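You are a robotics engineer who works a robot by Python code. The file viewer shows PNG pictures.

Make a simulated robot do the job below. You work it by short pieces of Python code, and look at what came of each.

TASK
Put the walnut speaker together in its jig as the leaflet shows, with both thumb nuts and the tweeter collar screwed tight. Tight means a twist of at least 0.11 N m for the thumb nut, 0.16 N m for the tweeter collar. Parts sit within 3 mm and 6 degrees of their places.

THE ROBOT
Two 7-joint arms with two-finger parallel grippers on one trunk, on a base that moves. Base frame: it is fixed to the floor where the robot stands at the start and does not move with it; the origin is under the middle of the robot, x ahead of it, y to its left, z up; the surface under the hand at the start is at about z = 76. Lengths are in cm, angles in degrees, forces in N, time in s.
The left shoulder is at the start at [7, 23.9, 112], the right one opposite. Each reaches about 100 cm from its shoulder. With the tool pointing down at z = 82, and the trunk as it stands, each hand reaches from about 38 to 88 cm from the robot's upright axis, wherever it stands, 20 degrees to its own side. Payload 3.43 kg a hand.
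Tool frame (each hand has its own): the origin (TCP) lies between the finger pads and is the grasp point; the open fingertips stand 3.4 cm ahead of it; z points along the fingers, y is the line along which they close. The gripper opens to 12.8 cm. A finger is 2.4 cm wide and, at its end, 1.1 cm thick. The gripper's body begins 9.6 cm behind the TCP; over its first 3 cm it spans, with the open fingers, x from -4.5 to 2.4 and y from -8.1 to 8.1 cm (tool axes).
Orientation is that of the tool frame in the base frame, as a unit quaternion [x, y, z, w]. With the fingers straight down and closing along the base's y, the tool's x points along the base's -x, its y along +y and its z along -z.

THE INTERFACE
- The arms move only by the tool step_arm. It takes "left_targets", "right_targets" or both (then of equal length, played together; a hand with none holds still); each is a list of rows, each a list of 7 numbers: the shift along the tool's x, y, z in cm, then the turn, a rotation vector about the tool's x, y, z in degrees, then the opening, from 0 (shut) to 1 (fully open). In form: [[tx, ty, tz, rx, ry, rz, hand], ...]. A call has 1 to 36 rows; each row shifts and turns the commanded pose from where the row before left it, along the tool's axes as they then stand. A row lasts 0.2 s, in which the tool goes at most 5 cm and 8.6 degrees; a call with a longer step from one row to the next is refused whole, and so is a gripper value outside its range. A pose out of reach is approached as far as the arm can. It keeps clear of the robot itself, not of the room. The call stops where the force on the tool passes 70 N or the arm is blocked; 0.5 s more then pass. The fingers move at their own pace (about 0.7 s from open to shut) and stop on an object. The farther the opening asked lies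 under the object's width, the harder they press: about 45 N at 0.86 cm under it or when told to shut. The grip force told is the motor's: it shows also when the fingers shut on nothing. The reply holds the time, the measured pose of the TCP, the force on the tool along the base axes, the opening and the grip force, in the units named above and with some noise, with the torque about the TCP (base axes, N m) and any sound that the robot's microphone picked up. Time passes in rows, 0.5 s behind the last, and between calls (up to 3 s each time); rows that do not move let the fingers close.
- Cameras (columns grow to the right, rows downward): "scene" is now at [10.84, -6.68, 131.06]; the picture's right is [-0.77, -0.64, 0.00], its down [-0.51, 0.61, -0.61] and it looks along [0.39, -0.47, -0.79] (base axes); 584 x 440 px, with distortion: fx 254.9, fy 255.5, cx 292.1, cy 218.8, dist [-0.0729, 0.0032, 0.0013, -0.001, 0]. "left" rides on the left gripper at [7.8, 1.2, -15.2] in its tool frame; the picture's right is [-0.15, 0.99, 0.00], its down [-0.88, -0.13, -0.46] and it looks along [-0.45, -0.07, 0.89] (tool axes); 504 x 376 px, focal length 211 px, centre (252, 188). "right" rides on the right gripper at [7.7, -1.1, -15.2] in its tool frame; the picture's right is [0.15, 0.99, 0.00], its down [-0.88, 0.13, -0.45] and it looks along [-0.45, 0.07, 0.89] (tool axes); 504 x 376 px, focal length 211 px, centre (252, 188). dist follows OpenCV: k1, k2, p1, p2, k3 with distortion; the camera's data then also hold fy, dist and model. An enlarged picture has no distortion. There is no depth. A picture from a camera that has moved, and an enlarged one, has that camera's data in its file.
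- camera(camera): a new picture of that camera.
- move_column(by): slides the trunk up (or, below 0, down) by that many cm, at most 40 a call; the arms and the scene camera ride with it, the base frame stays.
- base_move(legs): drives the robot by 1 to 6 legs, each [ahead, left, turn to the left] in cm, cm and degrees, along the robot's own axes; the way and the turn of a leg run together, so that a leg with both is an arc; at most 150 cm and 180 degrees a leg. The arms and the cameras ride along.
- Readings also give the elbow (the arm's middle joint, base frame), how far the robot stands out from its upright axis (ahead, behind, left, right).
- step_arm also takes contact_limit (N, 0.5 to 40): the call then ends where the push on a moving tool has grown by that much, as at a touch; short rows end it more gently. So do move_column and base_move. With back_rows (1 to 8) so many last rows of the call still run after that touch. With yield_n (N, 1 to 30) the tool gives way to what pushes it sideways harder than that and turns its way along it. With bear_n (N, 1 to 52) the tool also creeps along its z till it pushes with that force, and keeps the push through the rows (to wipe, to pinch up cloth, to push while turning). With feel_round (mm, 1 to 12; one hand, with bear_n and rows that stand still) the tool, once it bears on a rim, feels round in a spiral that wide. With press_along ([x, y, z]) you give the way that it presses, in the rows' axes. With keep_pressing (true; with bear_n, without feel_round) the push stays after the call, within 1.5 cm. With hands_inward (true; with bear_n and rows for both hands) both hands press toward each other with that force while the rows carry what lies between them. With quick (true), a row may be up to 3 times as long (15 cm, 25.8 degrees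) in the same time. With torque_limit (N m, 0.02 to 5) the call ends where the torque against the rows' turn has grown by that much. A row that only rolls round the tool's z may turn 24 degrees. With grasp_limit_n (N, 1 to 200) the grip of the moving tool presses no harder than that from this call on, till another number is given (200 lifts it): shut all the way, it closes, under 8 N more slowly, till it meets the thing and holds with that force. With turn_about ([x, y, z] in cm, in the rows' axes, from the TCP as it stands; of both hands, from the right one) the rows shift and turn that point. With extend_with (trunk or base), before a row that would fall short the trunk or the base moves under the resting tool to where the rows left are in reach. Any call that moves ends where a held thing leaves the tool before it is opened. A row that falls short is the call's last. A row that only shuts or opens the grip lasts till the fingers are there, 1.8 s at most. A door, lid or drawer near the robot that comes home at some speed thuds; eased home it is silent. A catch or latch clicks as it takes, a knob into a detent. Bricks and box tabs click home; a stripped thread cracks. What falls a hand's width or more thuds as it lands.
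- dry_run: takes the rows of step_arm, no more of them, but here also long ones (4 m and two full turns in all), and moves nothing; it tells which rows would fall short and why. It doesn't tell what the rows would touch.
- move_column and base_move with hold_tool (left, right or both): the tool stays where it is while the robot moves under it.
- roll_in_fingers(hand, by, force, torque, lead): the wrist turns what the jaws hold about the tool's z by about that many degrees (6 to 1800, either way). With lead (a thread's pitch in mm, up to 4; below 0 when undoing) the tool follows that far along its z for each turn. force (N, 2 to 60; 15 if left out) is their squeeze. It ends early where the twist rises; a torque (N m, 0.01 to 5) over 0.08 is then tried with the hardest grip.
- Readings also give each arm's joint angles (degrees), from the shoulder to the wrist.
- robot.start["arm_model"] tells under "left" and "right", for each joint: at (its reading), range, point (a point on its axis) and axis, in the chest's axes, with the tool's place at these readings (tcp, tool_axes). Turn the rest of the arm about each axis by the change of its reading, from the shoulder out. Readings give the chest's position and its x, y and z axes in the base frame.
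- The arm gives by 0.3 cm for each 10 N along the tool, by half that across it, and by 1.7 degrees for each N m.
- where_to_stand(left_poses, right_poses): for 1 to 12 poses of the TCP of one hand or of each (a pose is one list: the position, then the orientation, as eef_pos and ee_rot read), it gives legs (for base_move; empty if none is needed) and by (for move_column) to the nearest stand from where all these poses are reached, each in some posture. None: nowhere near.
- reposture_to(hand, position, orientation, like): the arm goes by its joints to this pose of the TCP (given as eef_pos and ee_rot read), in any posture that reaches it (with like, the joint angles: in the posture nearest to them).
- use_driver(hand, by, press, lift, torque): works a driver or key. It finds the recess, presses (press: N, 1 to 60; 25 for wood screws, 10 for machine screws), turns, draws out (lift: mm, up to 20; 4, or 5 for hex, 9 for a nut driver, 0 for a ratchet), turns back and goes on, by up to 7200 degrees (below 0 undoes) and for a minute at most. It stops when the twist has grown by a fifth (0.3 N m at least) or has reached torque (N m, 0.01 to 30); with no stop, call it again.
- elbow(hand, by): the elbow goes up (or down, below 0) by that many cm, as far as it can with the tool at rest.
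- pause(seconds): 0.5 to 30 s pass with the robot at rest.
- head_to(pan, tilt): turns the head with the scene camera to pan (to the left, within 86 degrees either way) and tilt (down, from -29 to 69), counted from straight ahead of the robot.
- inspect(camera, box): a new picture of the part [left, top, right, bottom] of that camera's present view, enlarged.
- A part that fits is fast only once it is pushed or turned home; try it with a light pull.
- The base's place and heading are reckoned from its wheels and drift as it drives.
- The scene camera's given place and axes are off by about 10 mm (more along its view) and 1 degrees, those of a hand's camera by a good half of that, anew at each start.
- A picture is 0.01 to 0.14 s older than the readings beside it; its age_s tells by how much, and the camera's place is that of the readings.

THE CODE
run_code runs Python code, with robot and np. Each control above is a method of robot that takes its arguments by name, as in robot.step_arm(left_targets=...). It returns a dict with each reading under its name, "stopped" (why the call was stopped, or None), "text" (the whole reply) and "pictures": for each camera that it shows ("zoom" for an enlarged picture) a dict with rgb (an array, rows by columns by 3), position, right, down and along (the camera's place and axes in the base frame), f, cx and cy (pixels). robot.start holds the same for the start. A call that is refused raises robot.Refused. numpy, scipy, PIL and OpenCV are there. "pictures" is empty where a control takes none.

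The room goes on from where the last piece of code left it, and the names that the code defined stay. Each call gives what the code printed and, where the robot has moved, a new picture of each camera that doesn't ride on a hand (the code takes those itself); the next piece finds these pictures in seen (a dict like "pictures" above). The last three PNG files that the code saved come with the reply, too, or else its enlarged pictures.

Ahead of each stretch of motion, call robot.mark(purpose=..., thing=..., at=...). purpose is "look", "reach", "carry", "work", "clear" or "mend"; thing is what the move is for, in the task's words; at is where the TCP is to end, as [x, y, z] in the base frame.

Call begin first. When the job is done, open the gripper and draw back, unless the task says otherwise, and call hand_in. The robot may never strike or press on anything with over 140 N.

Request:
begin()

```text
The code runs in /workdir/runs/start0.
clock: 0.0
left_eef_pos: [59.56, -1.73, 114.09]
left_ee_rot: [0.0, 1.0, 0.001, 0.0]
left_force: [0.0, 0.9, -0.2]
left_torque: [0.02, -0.06, -0.01]
left_opening: 12.78
left_grasp_force: 0.1
left_joint angles: [108.5, 9.6, -77.1, 78.7, -74.5, 108.6, -106.3]
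left_elbow: [47.45, 28.18, 126.43]
right_eef_pos: [41.14, -44.18, 103.27]
right_ee_rot: [0.001, 1.0, 0.001, 0.0]
right_force: [0.1, -0.9, -0.2]
right_torque: [-0.01, 0.02, -0.02]
right_opening: 12.78
right_grasp_force: 0.1
right_joint angles: [-4.1, 122.8, 6.7, 125.0, 118.5, -73.1, 33.9]
right_elbow: [11.73, -59.63, 135.45]
trunk travel left (down, up): [-60.0, 34.0]
robot x, y, heading: [-0.12, 0.25, -0.1]
stands out: [64.6, 29.9, 35.4, 68.8]
chest position: [0.33, -0.21, 111.99]
chest axes: [[1.0, 0.0, -0.0035], [0.0, 1.0, 0.0017], [0.0035, -0.0017, 1.0]]
head pan, tilt: [-50.1, 52.3]
at 0 s; pictures: scene
```

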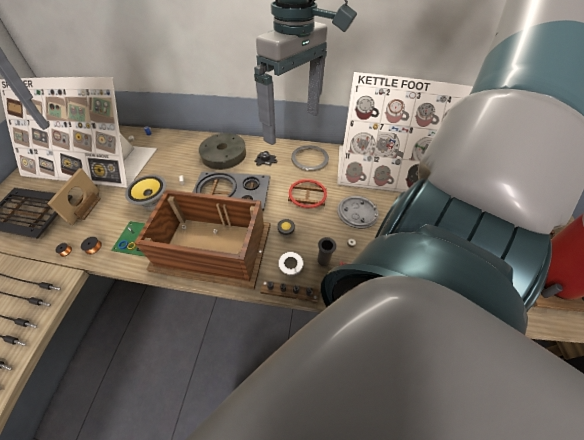

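```python
import json
from PIL import Image
print({k:(v if k not in('pictures',) else None) for k,v in robot.start.items()})
def sv(p,name):
    Image.fromarray(p['rgb']).save(name)
r=robot.inspect(camera='scene',box=[0,70,140,195])
print(r['text'])
p=r['pictures']['zoom']; print(p['rgb'].shape,{k:v for k,v in p.items() if k!='rgb'})
sv(p,'a.png')
r=robot.camera(camera='left'); sv(r['pictures']['left'],'b.png')
r=robot.camera(camera='right'); sv(r['pictures']['right'],'c.png')
```

```text
{'stopped': None, 'text': 'clock: 0.0\nleft_eef_pos: [59.56, -1.73, 114.09]\nleft_ee_rot: [0.0, 1.0, 0.001, 0.0]\nleft_force: [0.0, 0.9, -0.2]\nleft_torque: [0.02, -0.06, -0.01]\nleft_opening: 12.78\nleft_grasp_force: 0.1\nleft_joint angles: [108.5, 9.6, -77.1, 78.7, -74.5, 108.6, -106.3]\nleft_elbow: [47.45, 28.18, 126.43]\nright_eef_pos: [41.14, -44.18, 103.27]\nright_ee_rot: [0.001, 1.0, 0.001, 0.0]\nright_force: [0.1, -0.9, -0.2]\nright_torque: [-0.01, 0.02, -0.02]\nright_opening: 12.78\nright_grasp_force: 0.1\nright_joint angles: [-4.1, 122.8, 6.7, 125.0, 118.5, -73.1, 33.9]\nright_elbow: [11.73, -59.63, 135.45]\ntrunk travel left (down, up): [-60.0, 34.0]\nrobot x, y, heading: [-0.12, 0.25, -0.1]\nstands out: [64.6, 29.9, 35.4, 68.8]\nchest position: [0.33, -0.21, 111.99]\nchest axes: [[1.0, 0.0, -0.0035], [0.0, 1.0, 0.0017], [0.0035, -0.0017, 1.0]]\nhead pan, tilt: [-50.1, 52.3]', 'clock': 0.0, 'left_eef_pos': [59.56, -1.73, 114.09], 'left_ee_rot': [0.0, 1.0, 0.001, 0.0], 'left_force': [0.0, 0.9, -0.2], 'left_torque': [0.02, -0.06, -0.01], 'left_opening': 12.78, 'left_grasp_force': 0.1, 'left_joint angles': [108.5, 9.6, -77.1, 78.7, -74.5, 108.6, -106.3], 'left_elbow': [47.45, 28.18, 126.43], 'right_eef_pos': [41.14, -44.18, 103.27], 'right_ee_rot': [0.001, 1.0, 0.001, 0.0], 'right_force':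 [0.1, -0.9, -0.2], 'right_torque': [-0.01, 0.02, -0.02], 'right_opening': 12.78, 'right_grasp_force': 0.1, 'right_joint angles': [-4.1, 122.8, 6.7, 125.0, 118.5, -73.1, 33.9], 'right_elbow': [11.73, -59.63, 135.45], 'trunk travel left (down, up)': [-60.0, 34.0], 'robot x, y, heading': [-0.12, 0.25, -0.1], 'stands out': [64.6, 29.9, 35.4, 68.8], 'chest position': [0.33, -0.21, 111.99], 'chest axes': [[1.0, 0.0, -0.0035], [0.0, 1.0, 0.0017], [0.0035, -0.0017, 1.0]], 'head pan, tilt': [-50.1, 52.3], 'pictures': None, 'arm_model': {'left': {'at': [108.54, 9.62, -77.12, 78.67, -74.48, 108.56, -106.33], 'range': [[-66.0, 170.0], [-23.0, 147.0], [-147.0, 147.0], [2.0, 144.0], [-164.0, 164.0], [-115.0, 115.0], [-172.0, 172.0]], 'point': [[6.61, 16.52, 0.03], [6.61, 24.14, 0.02], [18.61, 26.29, 4.08], [46.88, 28.19, 14.44], [52.67, 19.55, 18.75], [58.72, -1.26, 26.12], [58.75, -1.27, 20.62]], 'axis': [[0.0, -1.0, 0.0017], [-0.3212, 0.0016, 0.947], [-0.9337, -0.1677, -0.3164], [0.3484, -0.2214, -0.9108], [-0.2645, 0.909, -0.3221], [0.9597, 0.281, 0.005], [-0.0059, 0.0024, 1.0]], 'slides': [False, False, False, False, False, False, False], 'tcp': [58.86, -1.32, 2.52], 'tool_axes': [[-1.0, 0.0001, -0.0059], [0.0001, 1.0, -0.0024], [0.0059, -0.0024, -1.0]]}, 'right': {'at': [-4.1, 122.85, 6.68, 124.98, 118.49, -73.13, 33.91], 'range': [[-66.0, 170.0], [-23.0, 147.0], [-147.0, 147.0], [2.0, 144.0], [-164.0, 164.0], [-115.0, 115.0], [-172.0, 172.0]], 'point': [[6.61, -16.14, 0.09], [6.61, -23.75, 0.1], [7.09, -34.54, 7.07], [11.45, -59.5, 23.44], [21.99, -55.88, 21.86], [40.21, -43.69, 15.3], [40.25, -43.7, 9.8]], 'axis': [[0.0, -1.0, 0.0017], [-0.9977, 0.0001, 0.068], [0.0369, -0.8392, 0.5426], [-0.0594, 0.5402, 0.8395], [0.7962, 0.5329, -0.2866], [0.5575, -0.8302, 0.0053], [0.0062,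 -0.0022, -1.0]], 'slides': [False, False, False, False, False, False, False], 'tcp': [40.36, -43.74, -8.3], 'tool_axes': [[-1.0, 0.0005, -0.0062], [0.0005, 1.0, -0.0022], [0.0062, -0.0022, -1.0]]}}}
2.94 times; it has an f, cx and cy of its own
(443, 584, 3) {'position': array([ 10.84,  -6.68, 131.06]), 'right': array([-0.7673, -0.6413,  0.0015]), 'down': array([-0.5094,  0.608 , -0.609 ]), 'along': array([ 0.3896, -0.4681, -0.7932]), 'f': 748.7, 'cx': 1024.2, 'cy': 514.8, 'age_s': 0.021}
at 0 s; pictures: a.png, b.png, c.png
```

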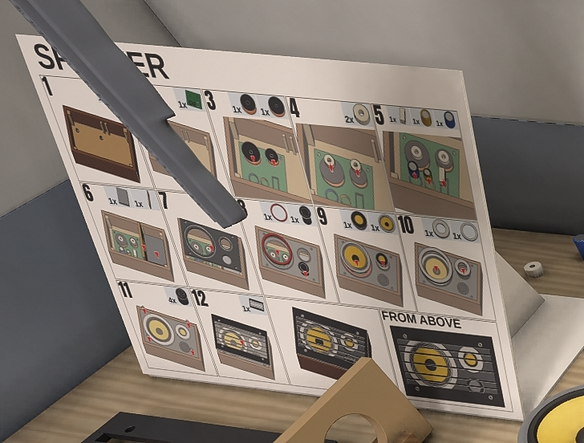

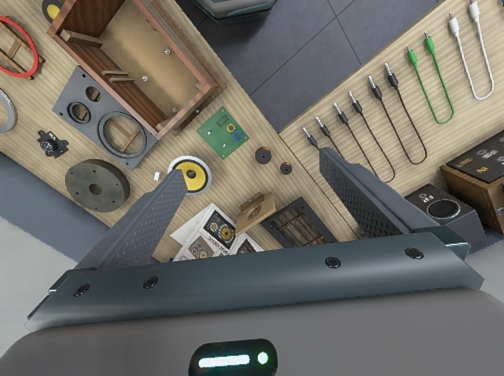

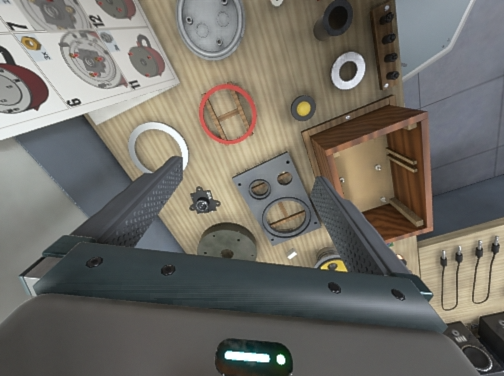

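```python
def zoom(cam,box,name=None,up=1):
    r=robot.inspect(camera=cam,box=box); p=r['pictures']['zoom']
    if name:
        im=Image.fromarray(p['rgb'])
        if up!=1: im=im.resize((int(im.width*up),int(im.height*up)),Image.LANCZOS)
        im.save(name)
    return p
zoom('scene',[0,85,70,140],'a.png',2)
zoom('scene',[52,88,122,142],'b.png',2)
zoom('scene',[10,115,80,170],'c.png',2)
```

```text
at 0 s; pictures: a.png, b.png, c.png
```

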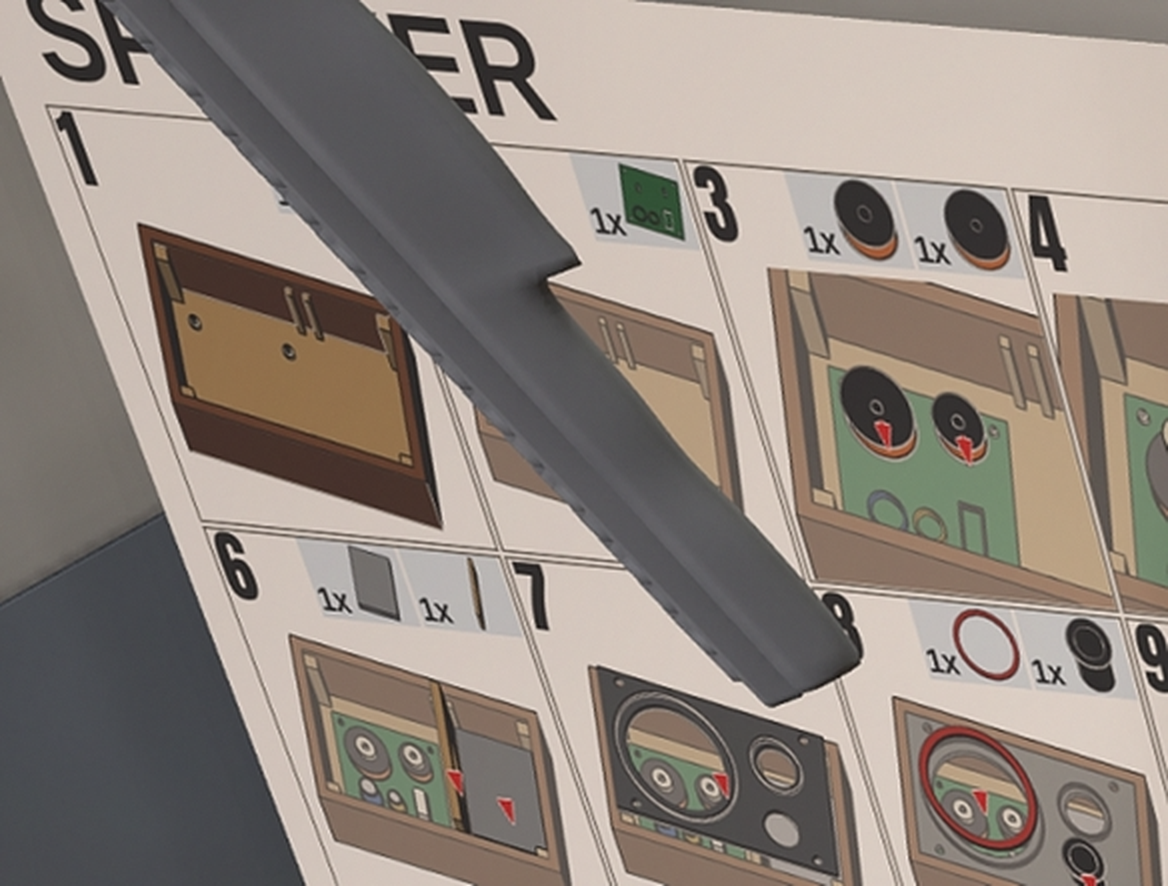

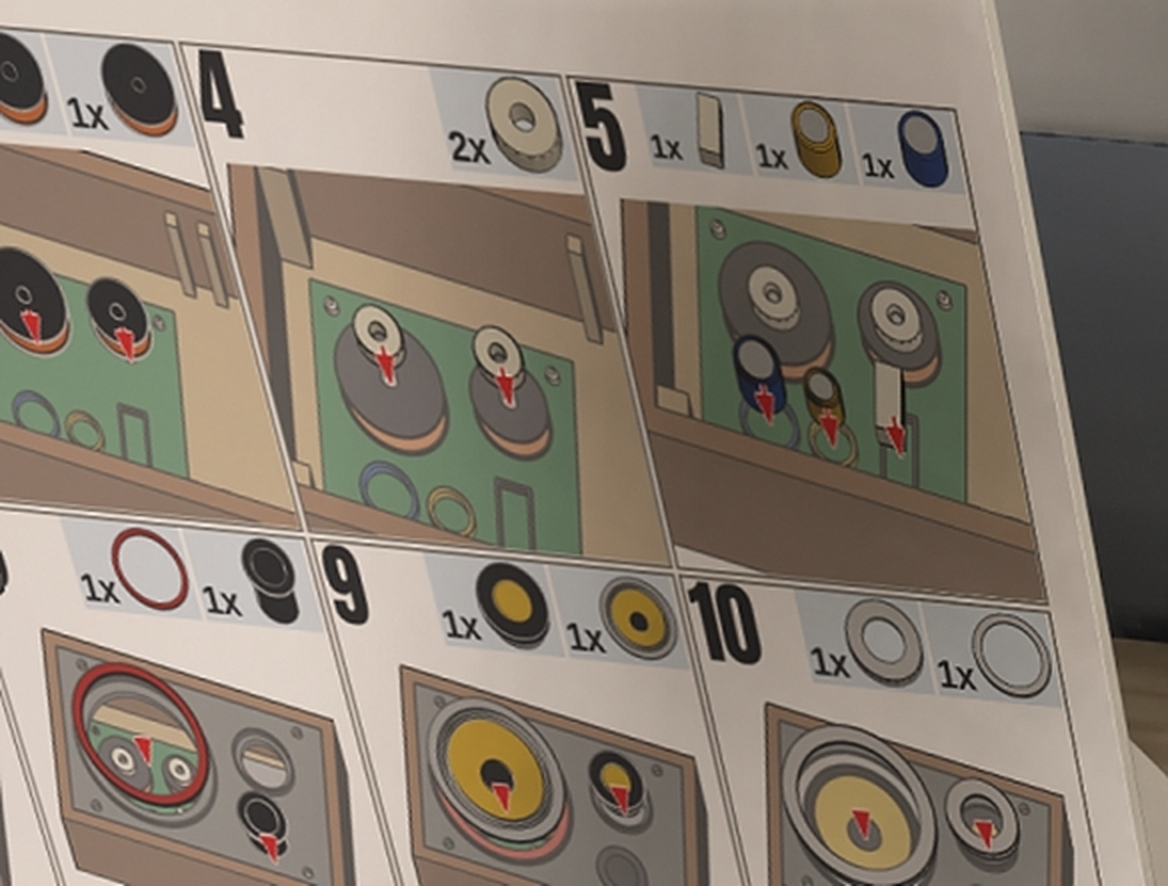

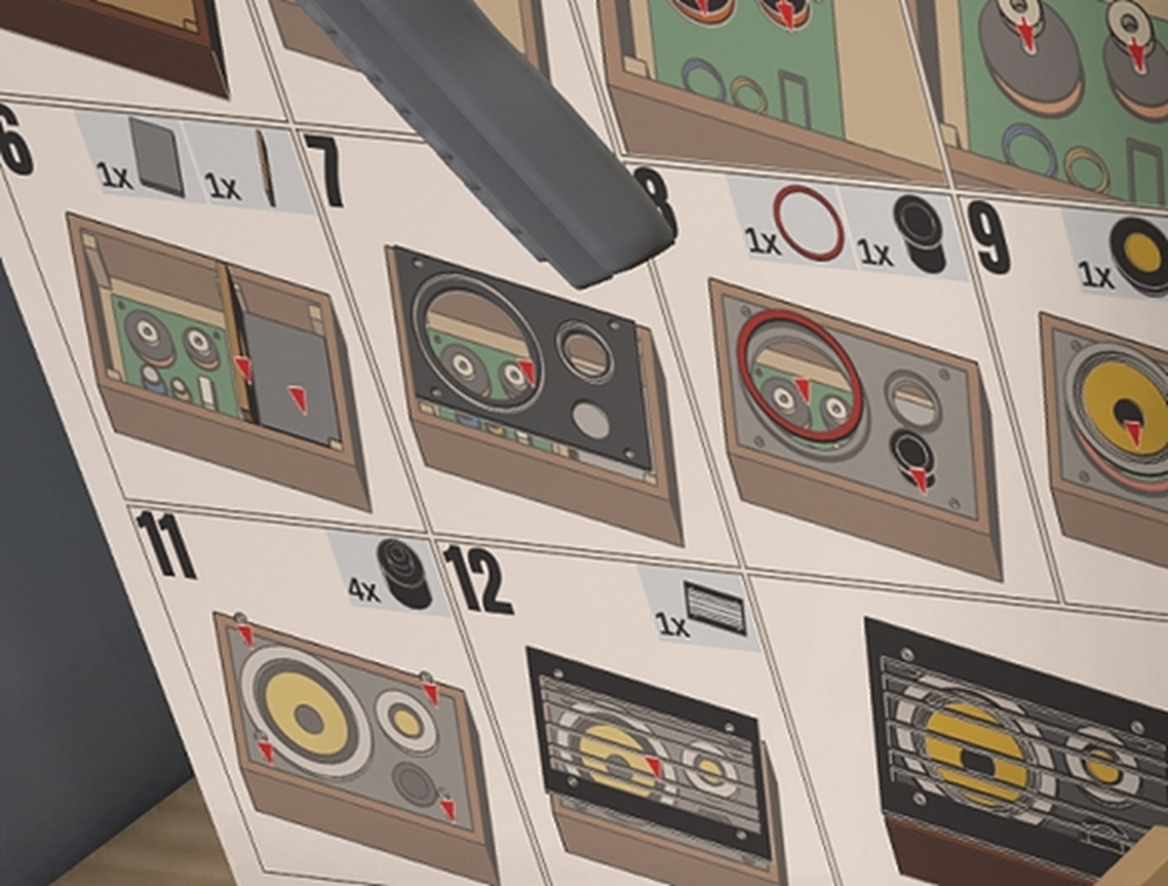

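```python
zoom('scene',[0,150,150,270],'a.png',2)
zoom('scene',[110,110,280,240],'b.png',2)
zoom('scene',[240,130,400,310],'c.png',2)
```

```text
at 0 s; pictures: a.png, b.png, c.png
```

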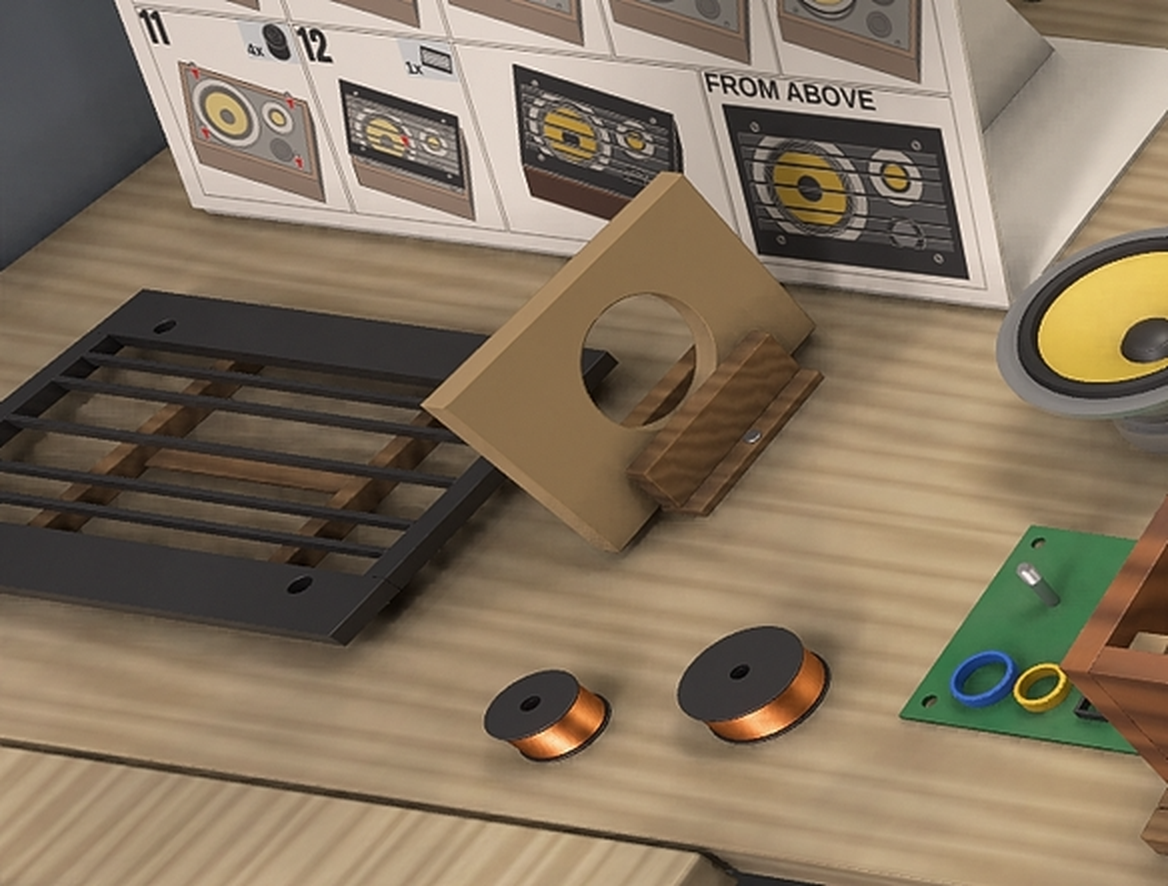

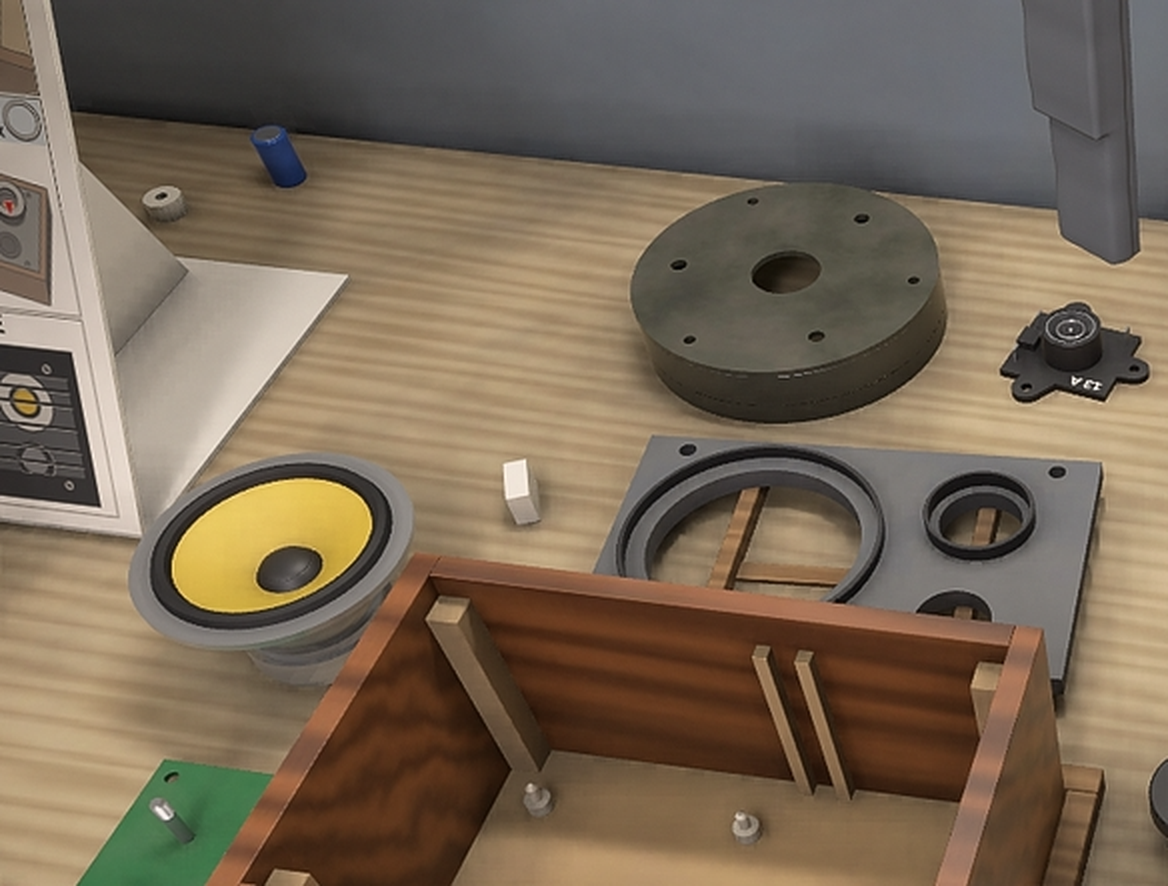

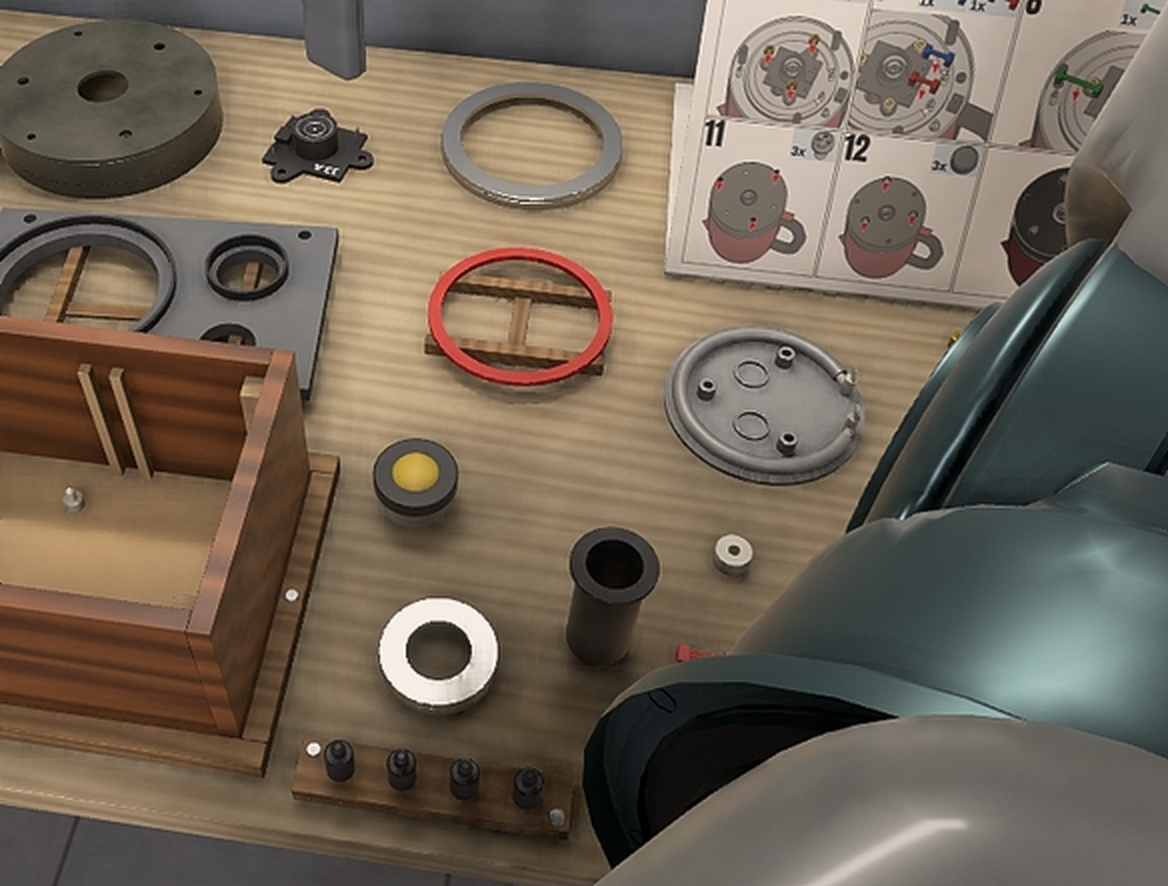

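```python
zoom('scene',[62,135,132,190],'a.png',2)
zoom('left',[30,0,270,220],'b.png',2)
zoom('right',[220,0,460,270],'c.png',2)
```

```text
at 0 s; pictures: a.png, b.png, c.png
```

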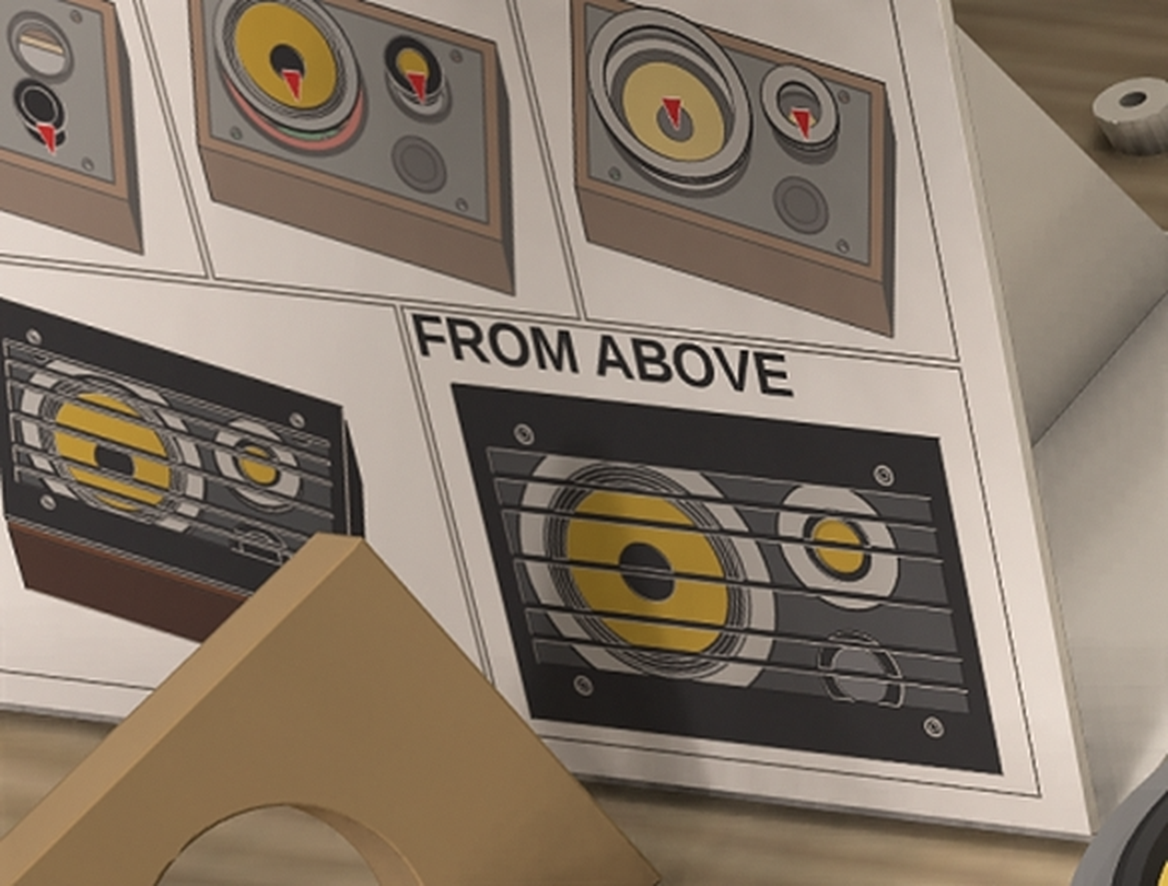

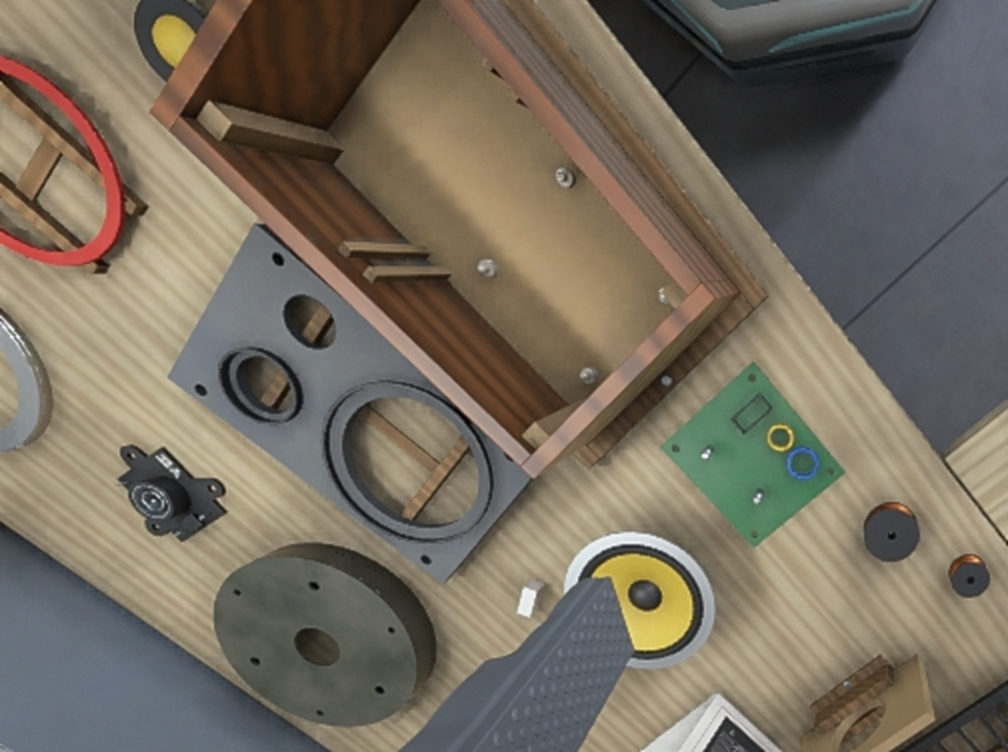

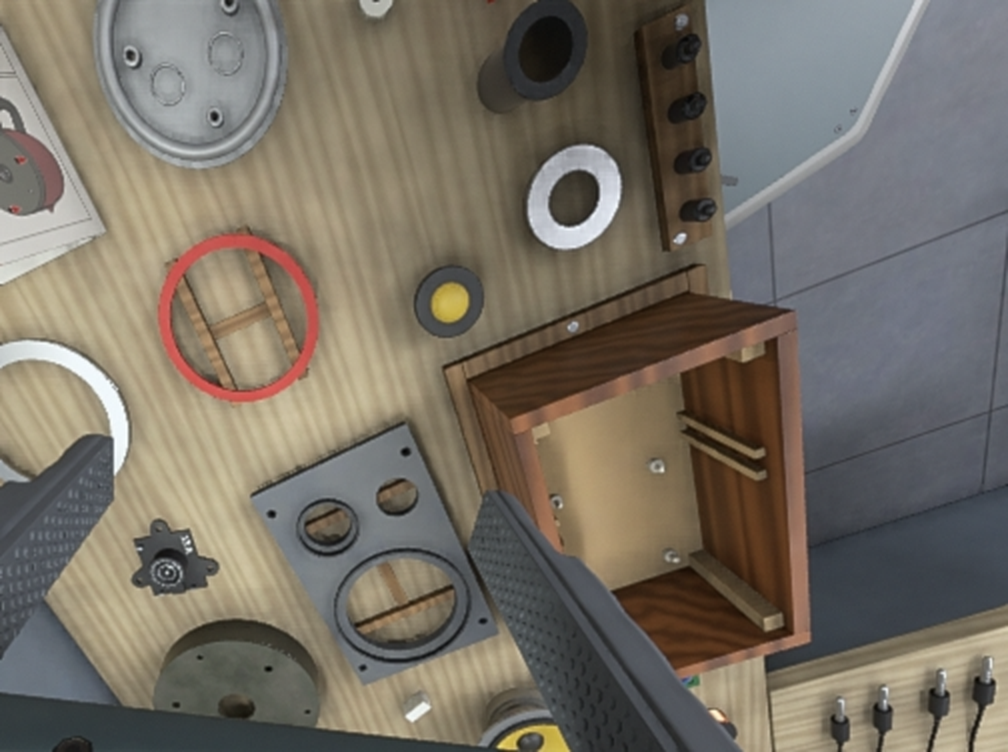

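```python
import cv2
from scipy.spatial.transform import Rotation as Rot
def camR(p): return np.stack([p['right'],p['down'],p['along']],1).astype(float)
def ray(p,u,v):
    f=p['f']; fy=p.get('fy',f)
    if p.get('dist') is not None and np.any(p.get('dist')):
        K=np.array([[f,0,p['cx']],[0,fy,p['cy']],[0,0,1.]])
        x,y=cv2.undistortPoints(np.array([[[u,v]]],float),K,np.array(p['dist'],float))[0,0]
    else: x,y=(u-p['cx'])/f,(v-p['cy'])/fy
    d=camR(p)@np.array([x,y,1.]); return np.array(p['position'],float),d/np.linalg.norm(d)
def onz(p,u,v,z):
    o,d=ray(p,u,v); return o+d*(z-o[2])/d[2]
def proj(p,P):
    P=np.atleast_2d(np.array(P,float)); c=(P-np.array(p['position']))@camR(p)
    x=c[:,0]/c[:,2]; y=c[:,1]/c[:,2]
    if p.get('dist') is not None and np.any(p.get('dist')):
        k1,k2,p1,p2,k3=p['dist']; r2=x*x+y*y; s=1+k1*r2+k2*r2*r2+k3*r2**3
        x,y=x*s+2*p1*x*y+p2*(r2+2*x*x), y*s+p1*(r2+2*y*y)+2*p2*x*y
    uv=np.stack([p['f']*x+p['cx'],p.get('fy',p['f'])*y+p['cy']],1)
    uv[c[:,2]<=0]=-1e4
    return uv
def tri(*obs):
    A=np.zeros((3,3));b=np.zeros(3);rs=[]
    for p,u,v in obs:
        o,d=ray(p,u,v); M=np.eye(3)-np.outer(d,d); A+=M;b+=M@o; rs.append((o,M))
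    X=np.linalg.solve(A,b); return X,[round(float(np.linalg.norm(M@(X-o))),3) for o,M in rs]
S0=robot.camera(camera='scene')['pictures']['scene']; L0=robot.camera(camera='left')['pictures']['left']; R0=robot.camera(camera='right')['pictures']['right']
print({k:v for k,v in S0.items() if k!='rgb'})
for n,(u,v) in dict(edgeL=(88,272),edgeM=(262,305),edgeR=(570,343),backL=(122,129),backR=(338,146),jigFL=(148,269),jigFR=(262,288),jigBR=(271,225),board=(113,250),grille=(25,212),brace=(78,210),bluecap=(148,134),nut1=(130,139),nut2=(351,243),res=(181,180),ring=(310,157),gasket=(308,194),tweeter=(286,230),collar=(290,265),tube=(325,262),pegs=(290,293),coilS=(64,250),coilB=(91,246),woofer=(150,198),leafL=(18,178),leafR=(126,186)).items():
    print(n,onz(S0,u,v,76).round(1))
```

```text
{'position': array([ 10.84,  -6.68, 131.06]), 'right': array([-0.7673, -0.6413,  0.0015]), 'down': array([-0.5094,  0.608 , -0.609 ]), 'along': array([ 0.3896, -0.4681, -0.7932]), 'f': 254.9, 'cx': 292.1, 'cy': 218.8, 'fy': 255.5, 'dist': array([-0.0729,  0.0032,  0.0013, -0.001 ,  0.    ]), 'model': 'radial', 'age_s': 0.021}
edgeL [65.8  5.5 76. ]
edgeM [ 27.8 -16.9  76. ]
edgeR [-30.7 -52.2  76. ]
backL [118.3 -30.3  76. ]
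backR [ 46.2 -74.4  76. ]
jigFL [54.8 -5.1 76. ]
jigFR [ 30.5 -19.7  76. ]
jigBR [ 40.9 -34.   76. ]
board [66.8 -1.9 76. ]
grille [102.1  11.   76. ]
brace [88.6 -1.1 76. ]
bluecap [106.2 -35.2  76. ]
nut1 [109.  -29.1  76. ]
nut2 [ 21.4 -42.9  76. ]
res [ 74.4 -28.6  76. ]
ring [ 50.1 -63.1  76. ]
gasket [ 40.2 -49.2  76. ]
tweeter [ 36.7 -35.3  76. ]
collar [ 29.3 -28.2  76. ]
tube [ 23.4 -34.2  76. ]
pegs [ 24.9 -22.9  76. ]
coilS [77.4  7.3 76. ]
coilB [72.7  1.6 76. ]
woofer [ 75.3 -18.   76. ]
leafL [122.6   8.2  76. ]
leafR [ 86.1 -15.8  76. ]
at 0 s; pictures: none, as the robot has not moved
```

```python
zoom('left',[150,120,400,290],'a.png',2)
zoom('left',[330,0,504,260],'b.png',2)
zoom('right',[0,0,330,220],'c.png',2)
```

```text
at 0 s; pictures: a.png, b.png, c.png
```

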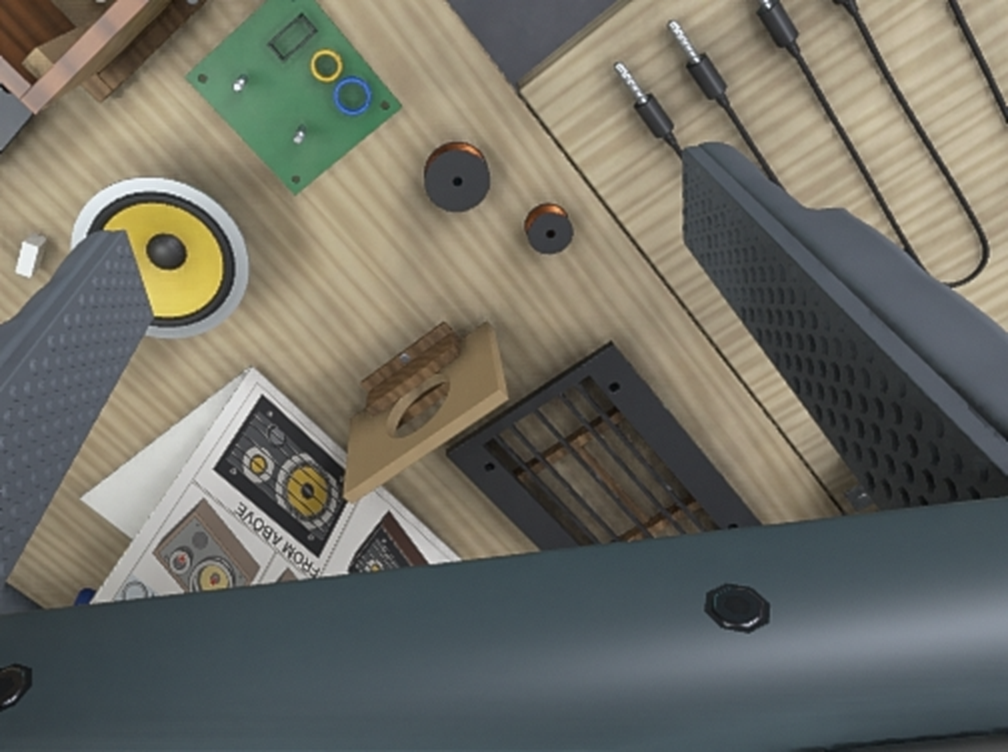

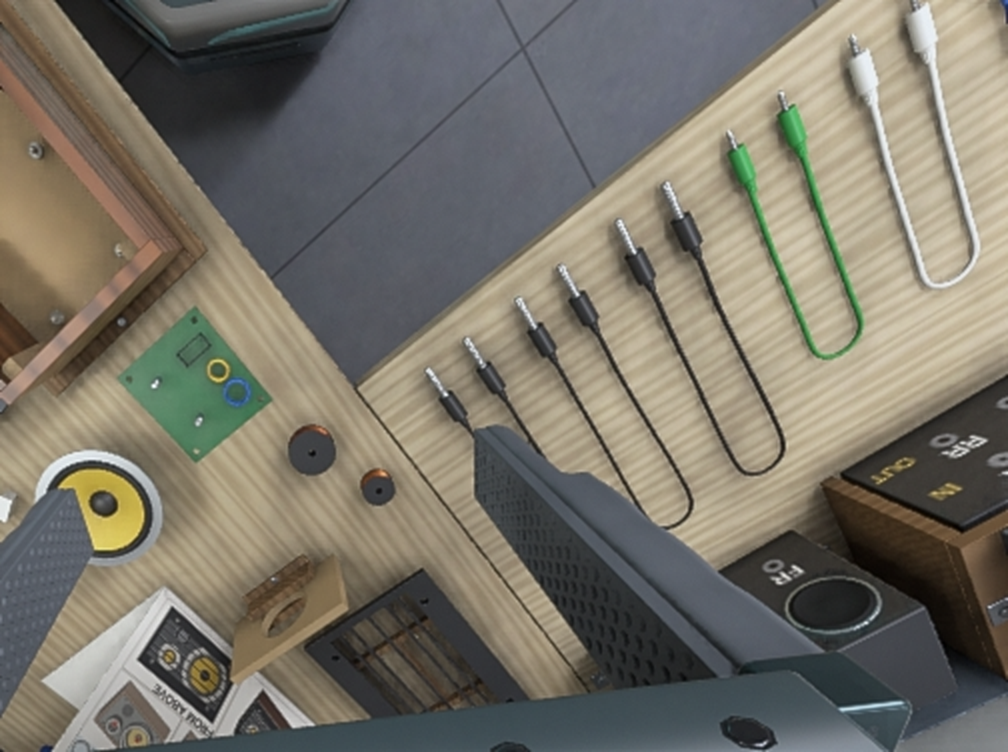

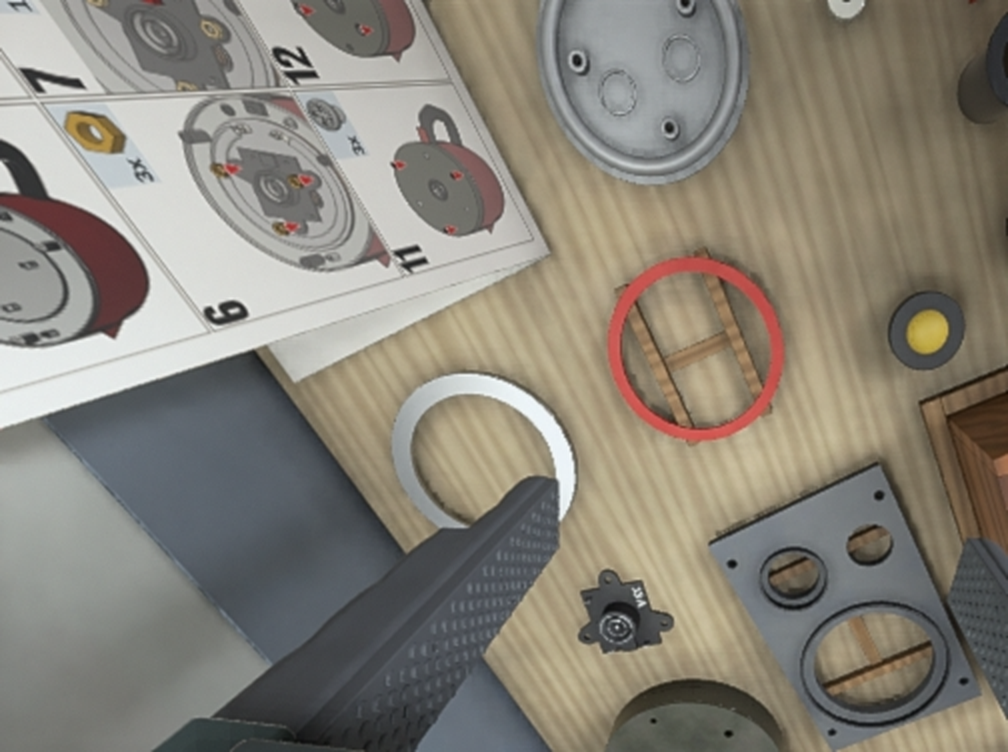

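```python
zoom('scene',[440,180,584,350],'a.png',1.5)
zoom('scene',[0,20,220,190],'b.png',1.5)
zoom('scene',[0,240,160,440],'c.png',1.5)
```

```text
at 0 s; pictures: a.png, b.png, c.png
```

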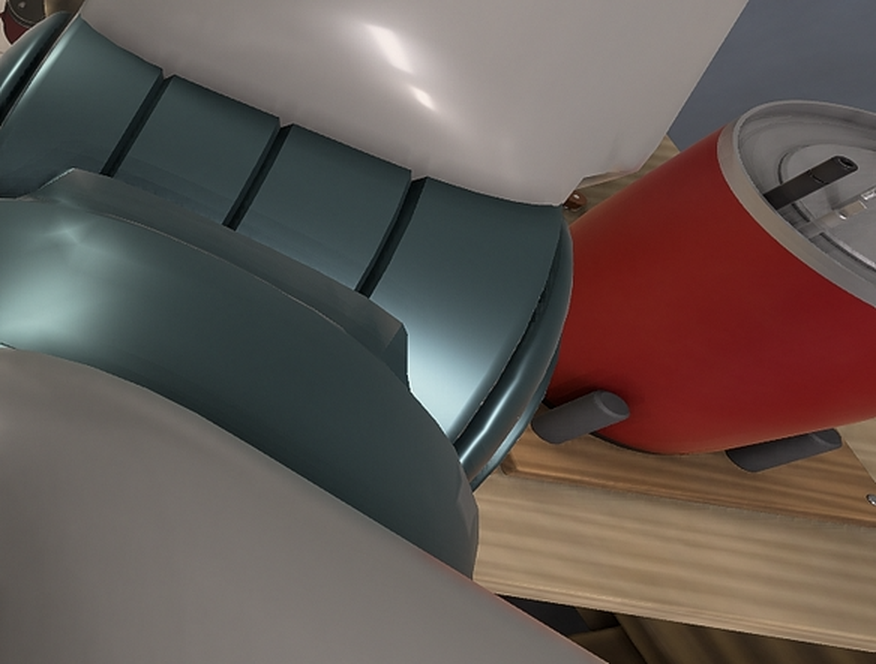

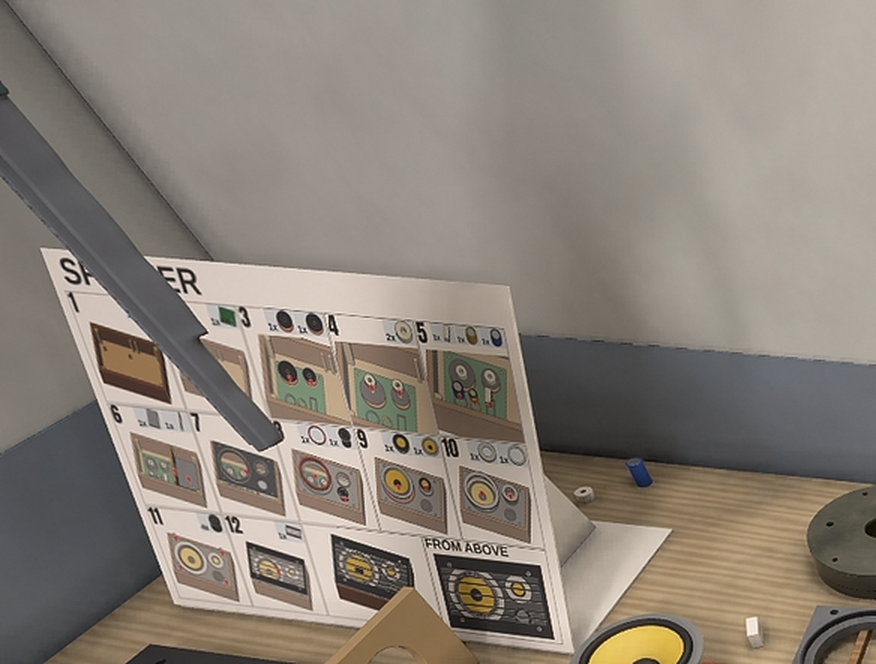

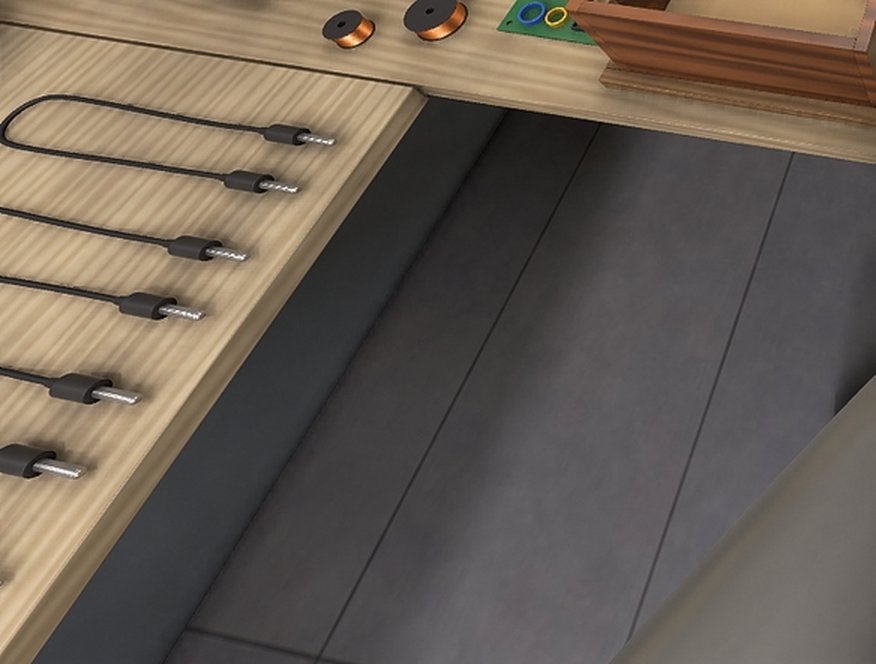

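```python
import time,pickle
SZ={'scene':(584,440),'left':(504,376),'right':(504,376)}
def mosaic(cam,box=None,k=4):
    W,H=SZ[cam]
    if box is None: box=[0,0,W,H]
    tw,th=W/k,H/k
    nx=max(1,int(np.ceil((box[2]-box[0])/(tw*0.92)-1e-6))); ny=max(1,int(np.ceil((box[3]-box[1])/(th*0.92)-1e-6)))
    xs=np.linspace(box[0],box[2]-tw,nx) if nx>1 else [(box[0]+box[2]-tw)/2]
    ys=np.linspace(box[1],box[3]-th,ny) if ny>1 else [(box[1]+box[3]-th)/2]
    T=[]
    for y in ys:
        for x in xs:
            x=min(max(x,0),W-tw); y=min(max(y,0),H-th)
            T.append(robot.inspect(camera=cam,box=[int(round(x)),int(round(y)),int(round(x+tw)),int(round(y+th))])['pictures']['zoom'])
    f=float(np.median([t['f'] for t in T])) if cam!='scene' else 254.9*k
    x0=min(-t['cx']/t['f'] for t in T); x1=max((t['rgb'].shape[1]-t['cx'])/t['f'] for t in T)
    y0=min(-t['cy']/t['f'] for t in T); y1=max((t['rgb'].shape[0]-t['cy'])/t['f'] for t in T)
    cx,cy=-x0*f,-y0*f; w,h=int((x1-x0)*f),int((y1-y0)*f)
    acc=np.zeros((h,w,3),np.float32); wt=np.zeros((h,w),np.float32)
    for t in T:
        s=f/t['f']; M=np.array([[s,0,cx-s*t['cx']+(s-1)*0.5],[0,s,cy-s*t['cy']+(s-1)*0.5]])
        m=np.ones(t['rgb'].shape[:2],np.float32); m[[0,-1],:]=0.001; m[:,[0,-1]]=0.001
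        mw=cv2.warpAffine(m,M,(w,h)); acc+=cv2.warpAffine(t['rgb'].astype(np.float32),M,(w,h),flags=cv2.INTER_CUBIC,borderMode=cv2.BORDER_REPLICATE)*mw[...,None]; wt+=mw
    out=dict(rgb=np.clip(acc/np.maximum(wt,1e-6)[...,None],0,255).astype(np.uint8),f=f,cx=cx,cy=cy,cam=cam)
    for kk in('position','right','down','along'): out[kk]=np.mean([t[kk] for t in T],0)
    out['spread']=np.std([t['position'] for t in T],0)
    return out
t=time.time()
MS0=mosaic('scene',[0,100,420,330],4); print(time.time()-t,MS0['rgb'].shape,MS0['spread'])
ML0=mosaic('left',[0,0,380,290],4); print(time.time()-t,ML0['rgb'].shape,ML0['spread'])
MR0=mosaic('right',[100,0,470,290],4); print(time.time()-t,MR0['rgb'].shape)
sv(MS0,'a.png');sv(ML0,'b.png');sv(MR0,'c.png')
r=robot.inspect(camera='left',box=[0,0,126,94]); print(r.keys(), r['pictures']['zoom']['f'], r['pictures']['zoom']['cx'], r['pictures']['zoom']['cy'])
print(robot.camera(camera='left').keys())
```

```text
11.620161294937134 (1111, 1879, 3) [1.77635684e-15 0.00000000e+00 2.84217094e-14]
23.888273239135742 (1160, 1519, 3) [1.42108547e-14 1.11022302e-16 2.84217094e-14]
35.94007992744446 (1160, 1480, 3)
dict_keys(['stopped', 'text', '4.00 times; it has an f, cx and cy of its own', 'pictures']) 843.5 1008.0 752.0
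dict_keys(['stopped', 'text', 'taken', 'pictures'])
at 0 s; pictures: a.png, b.png, c.png
```

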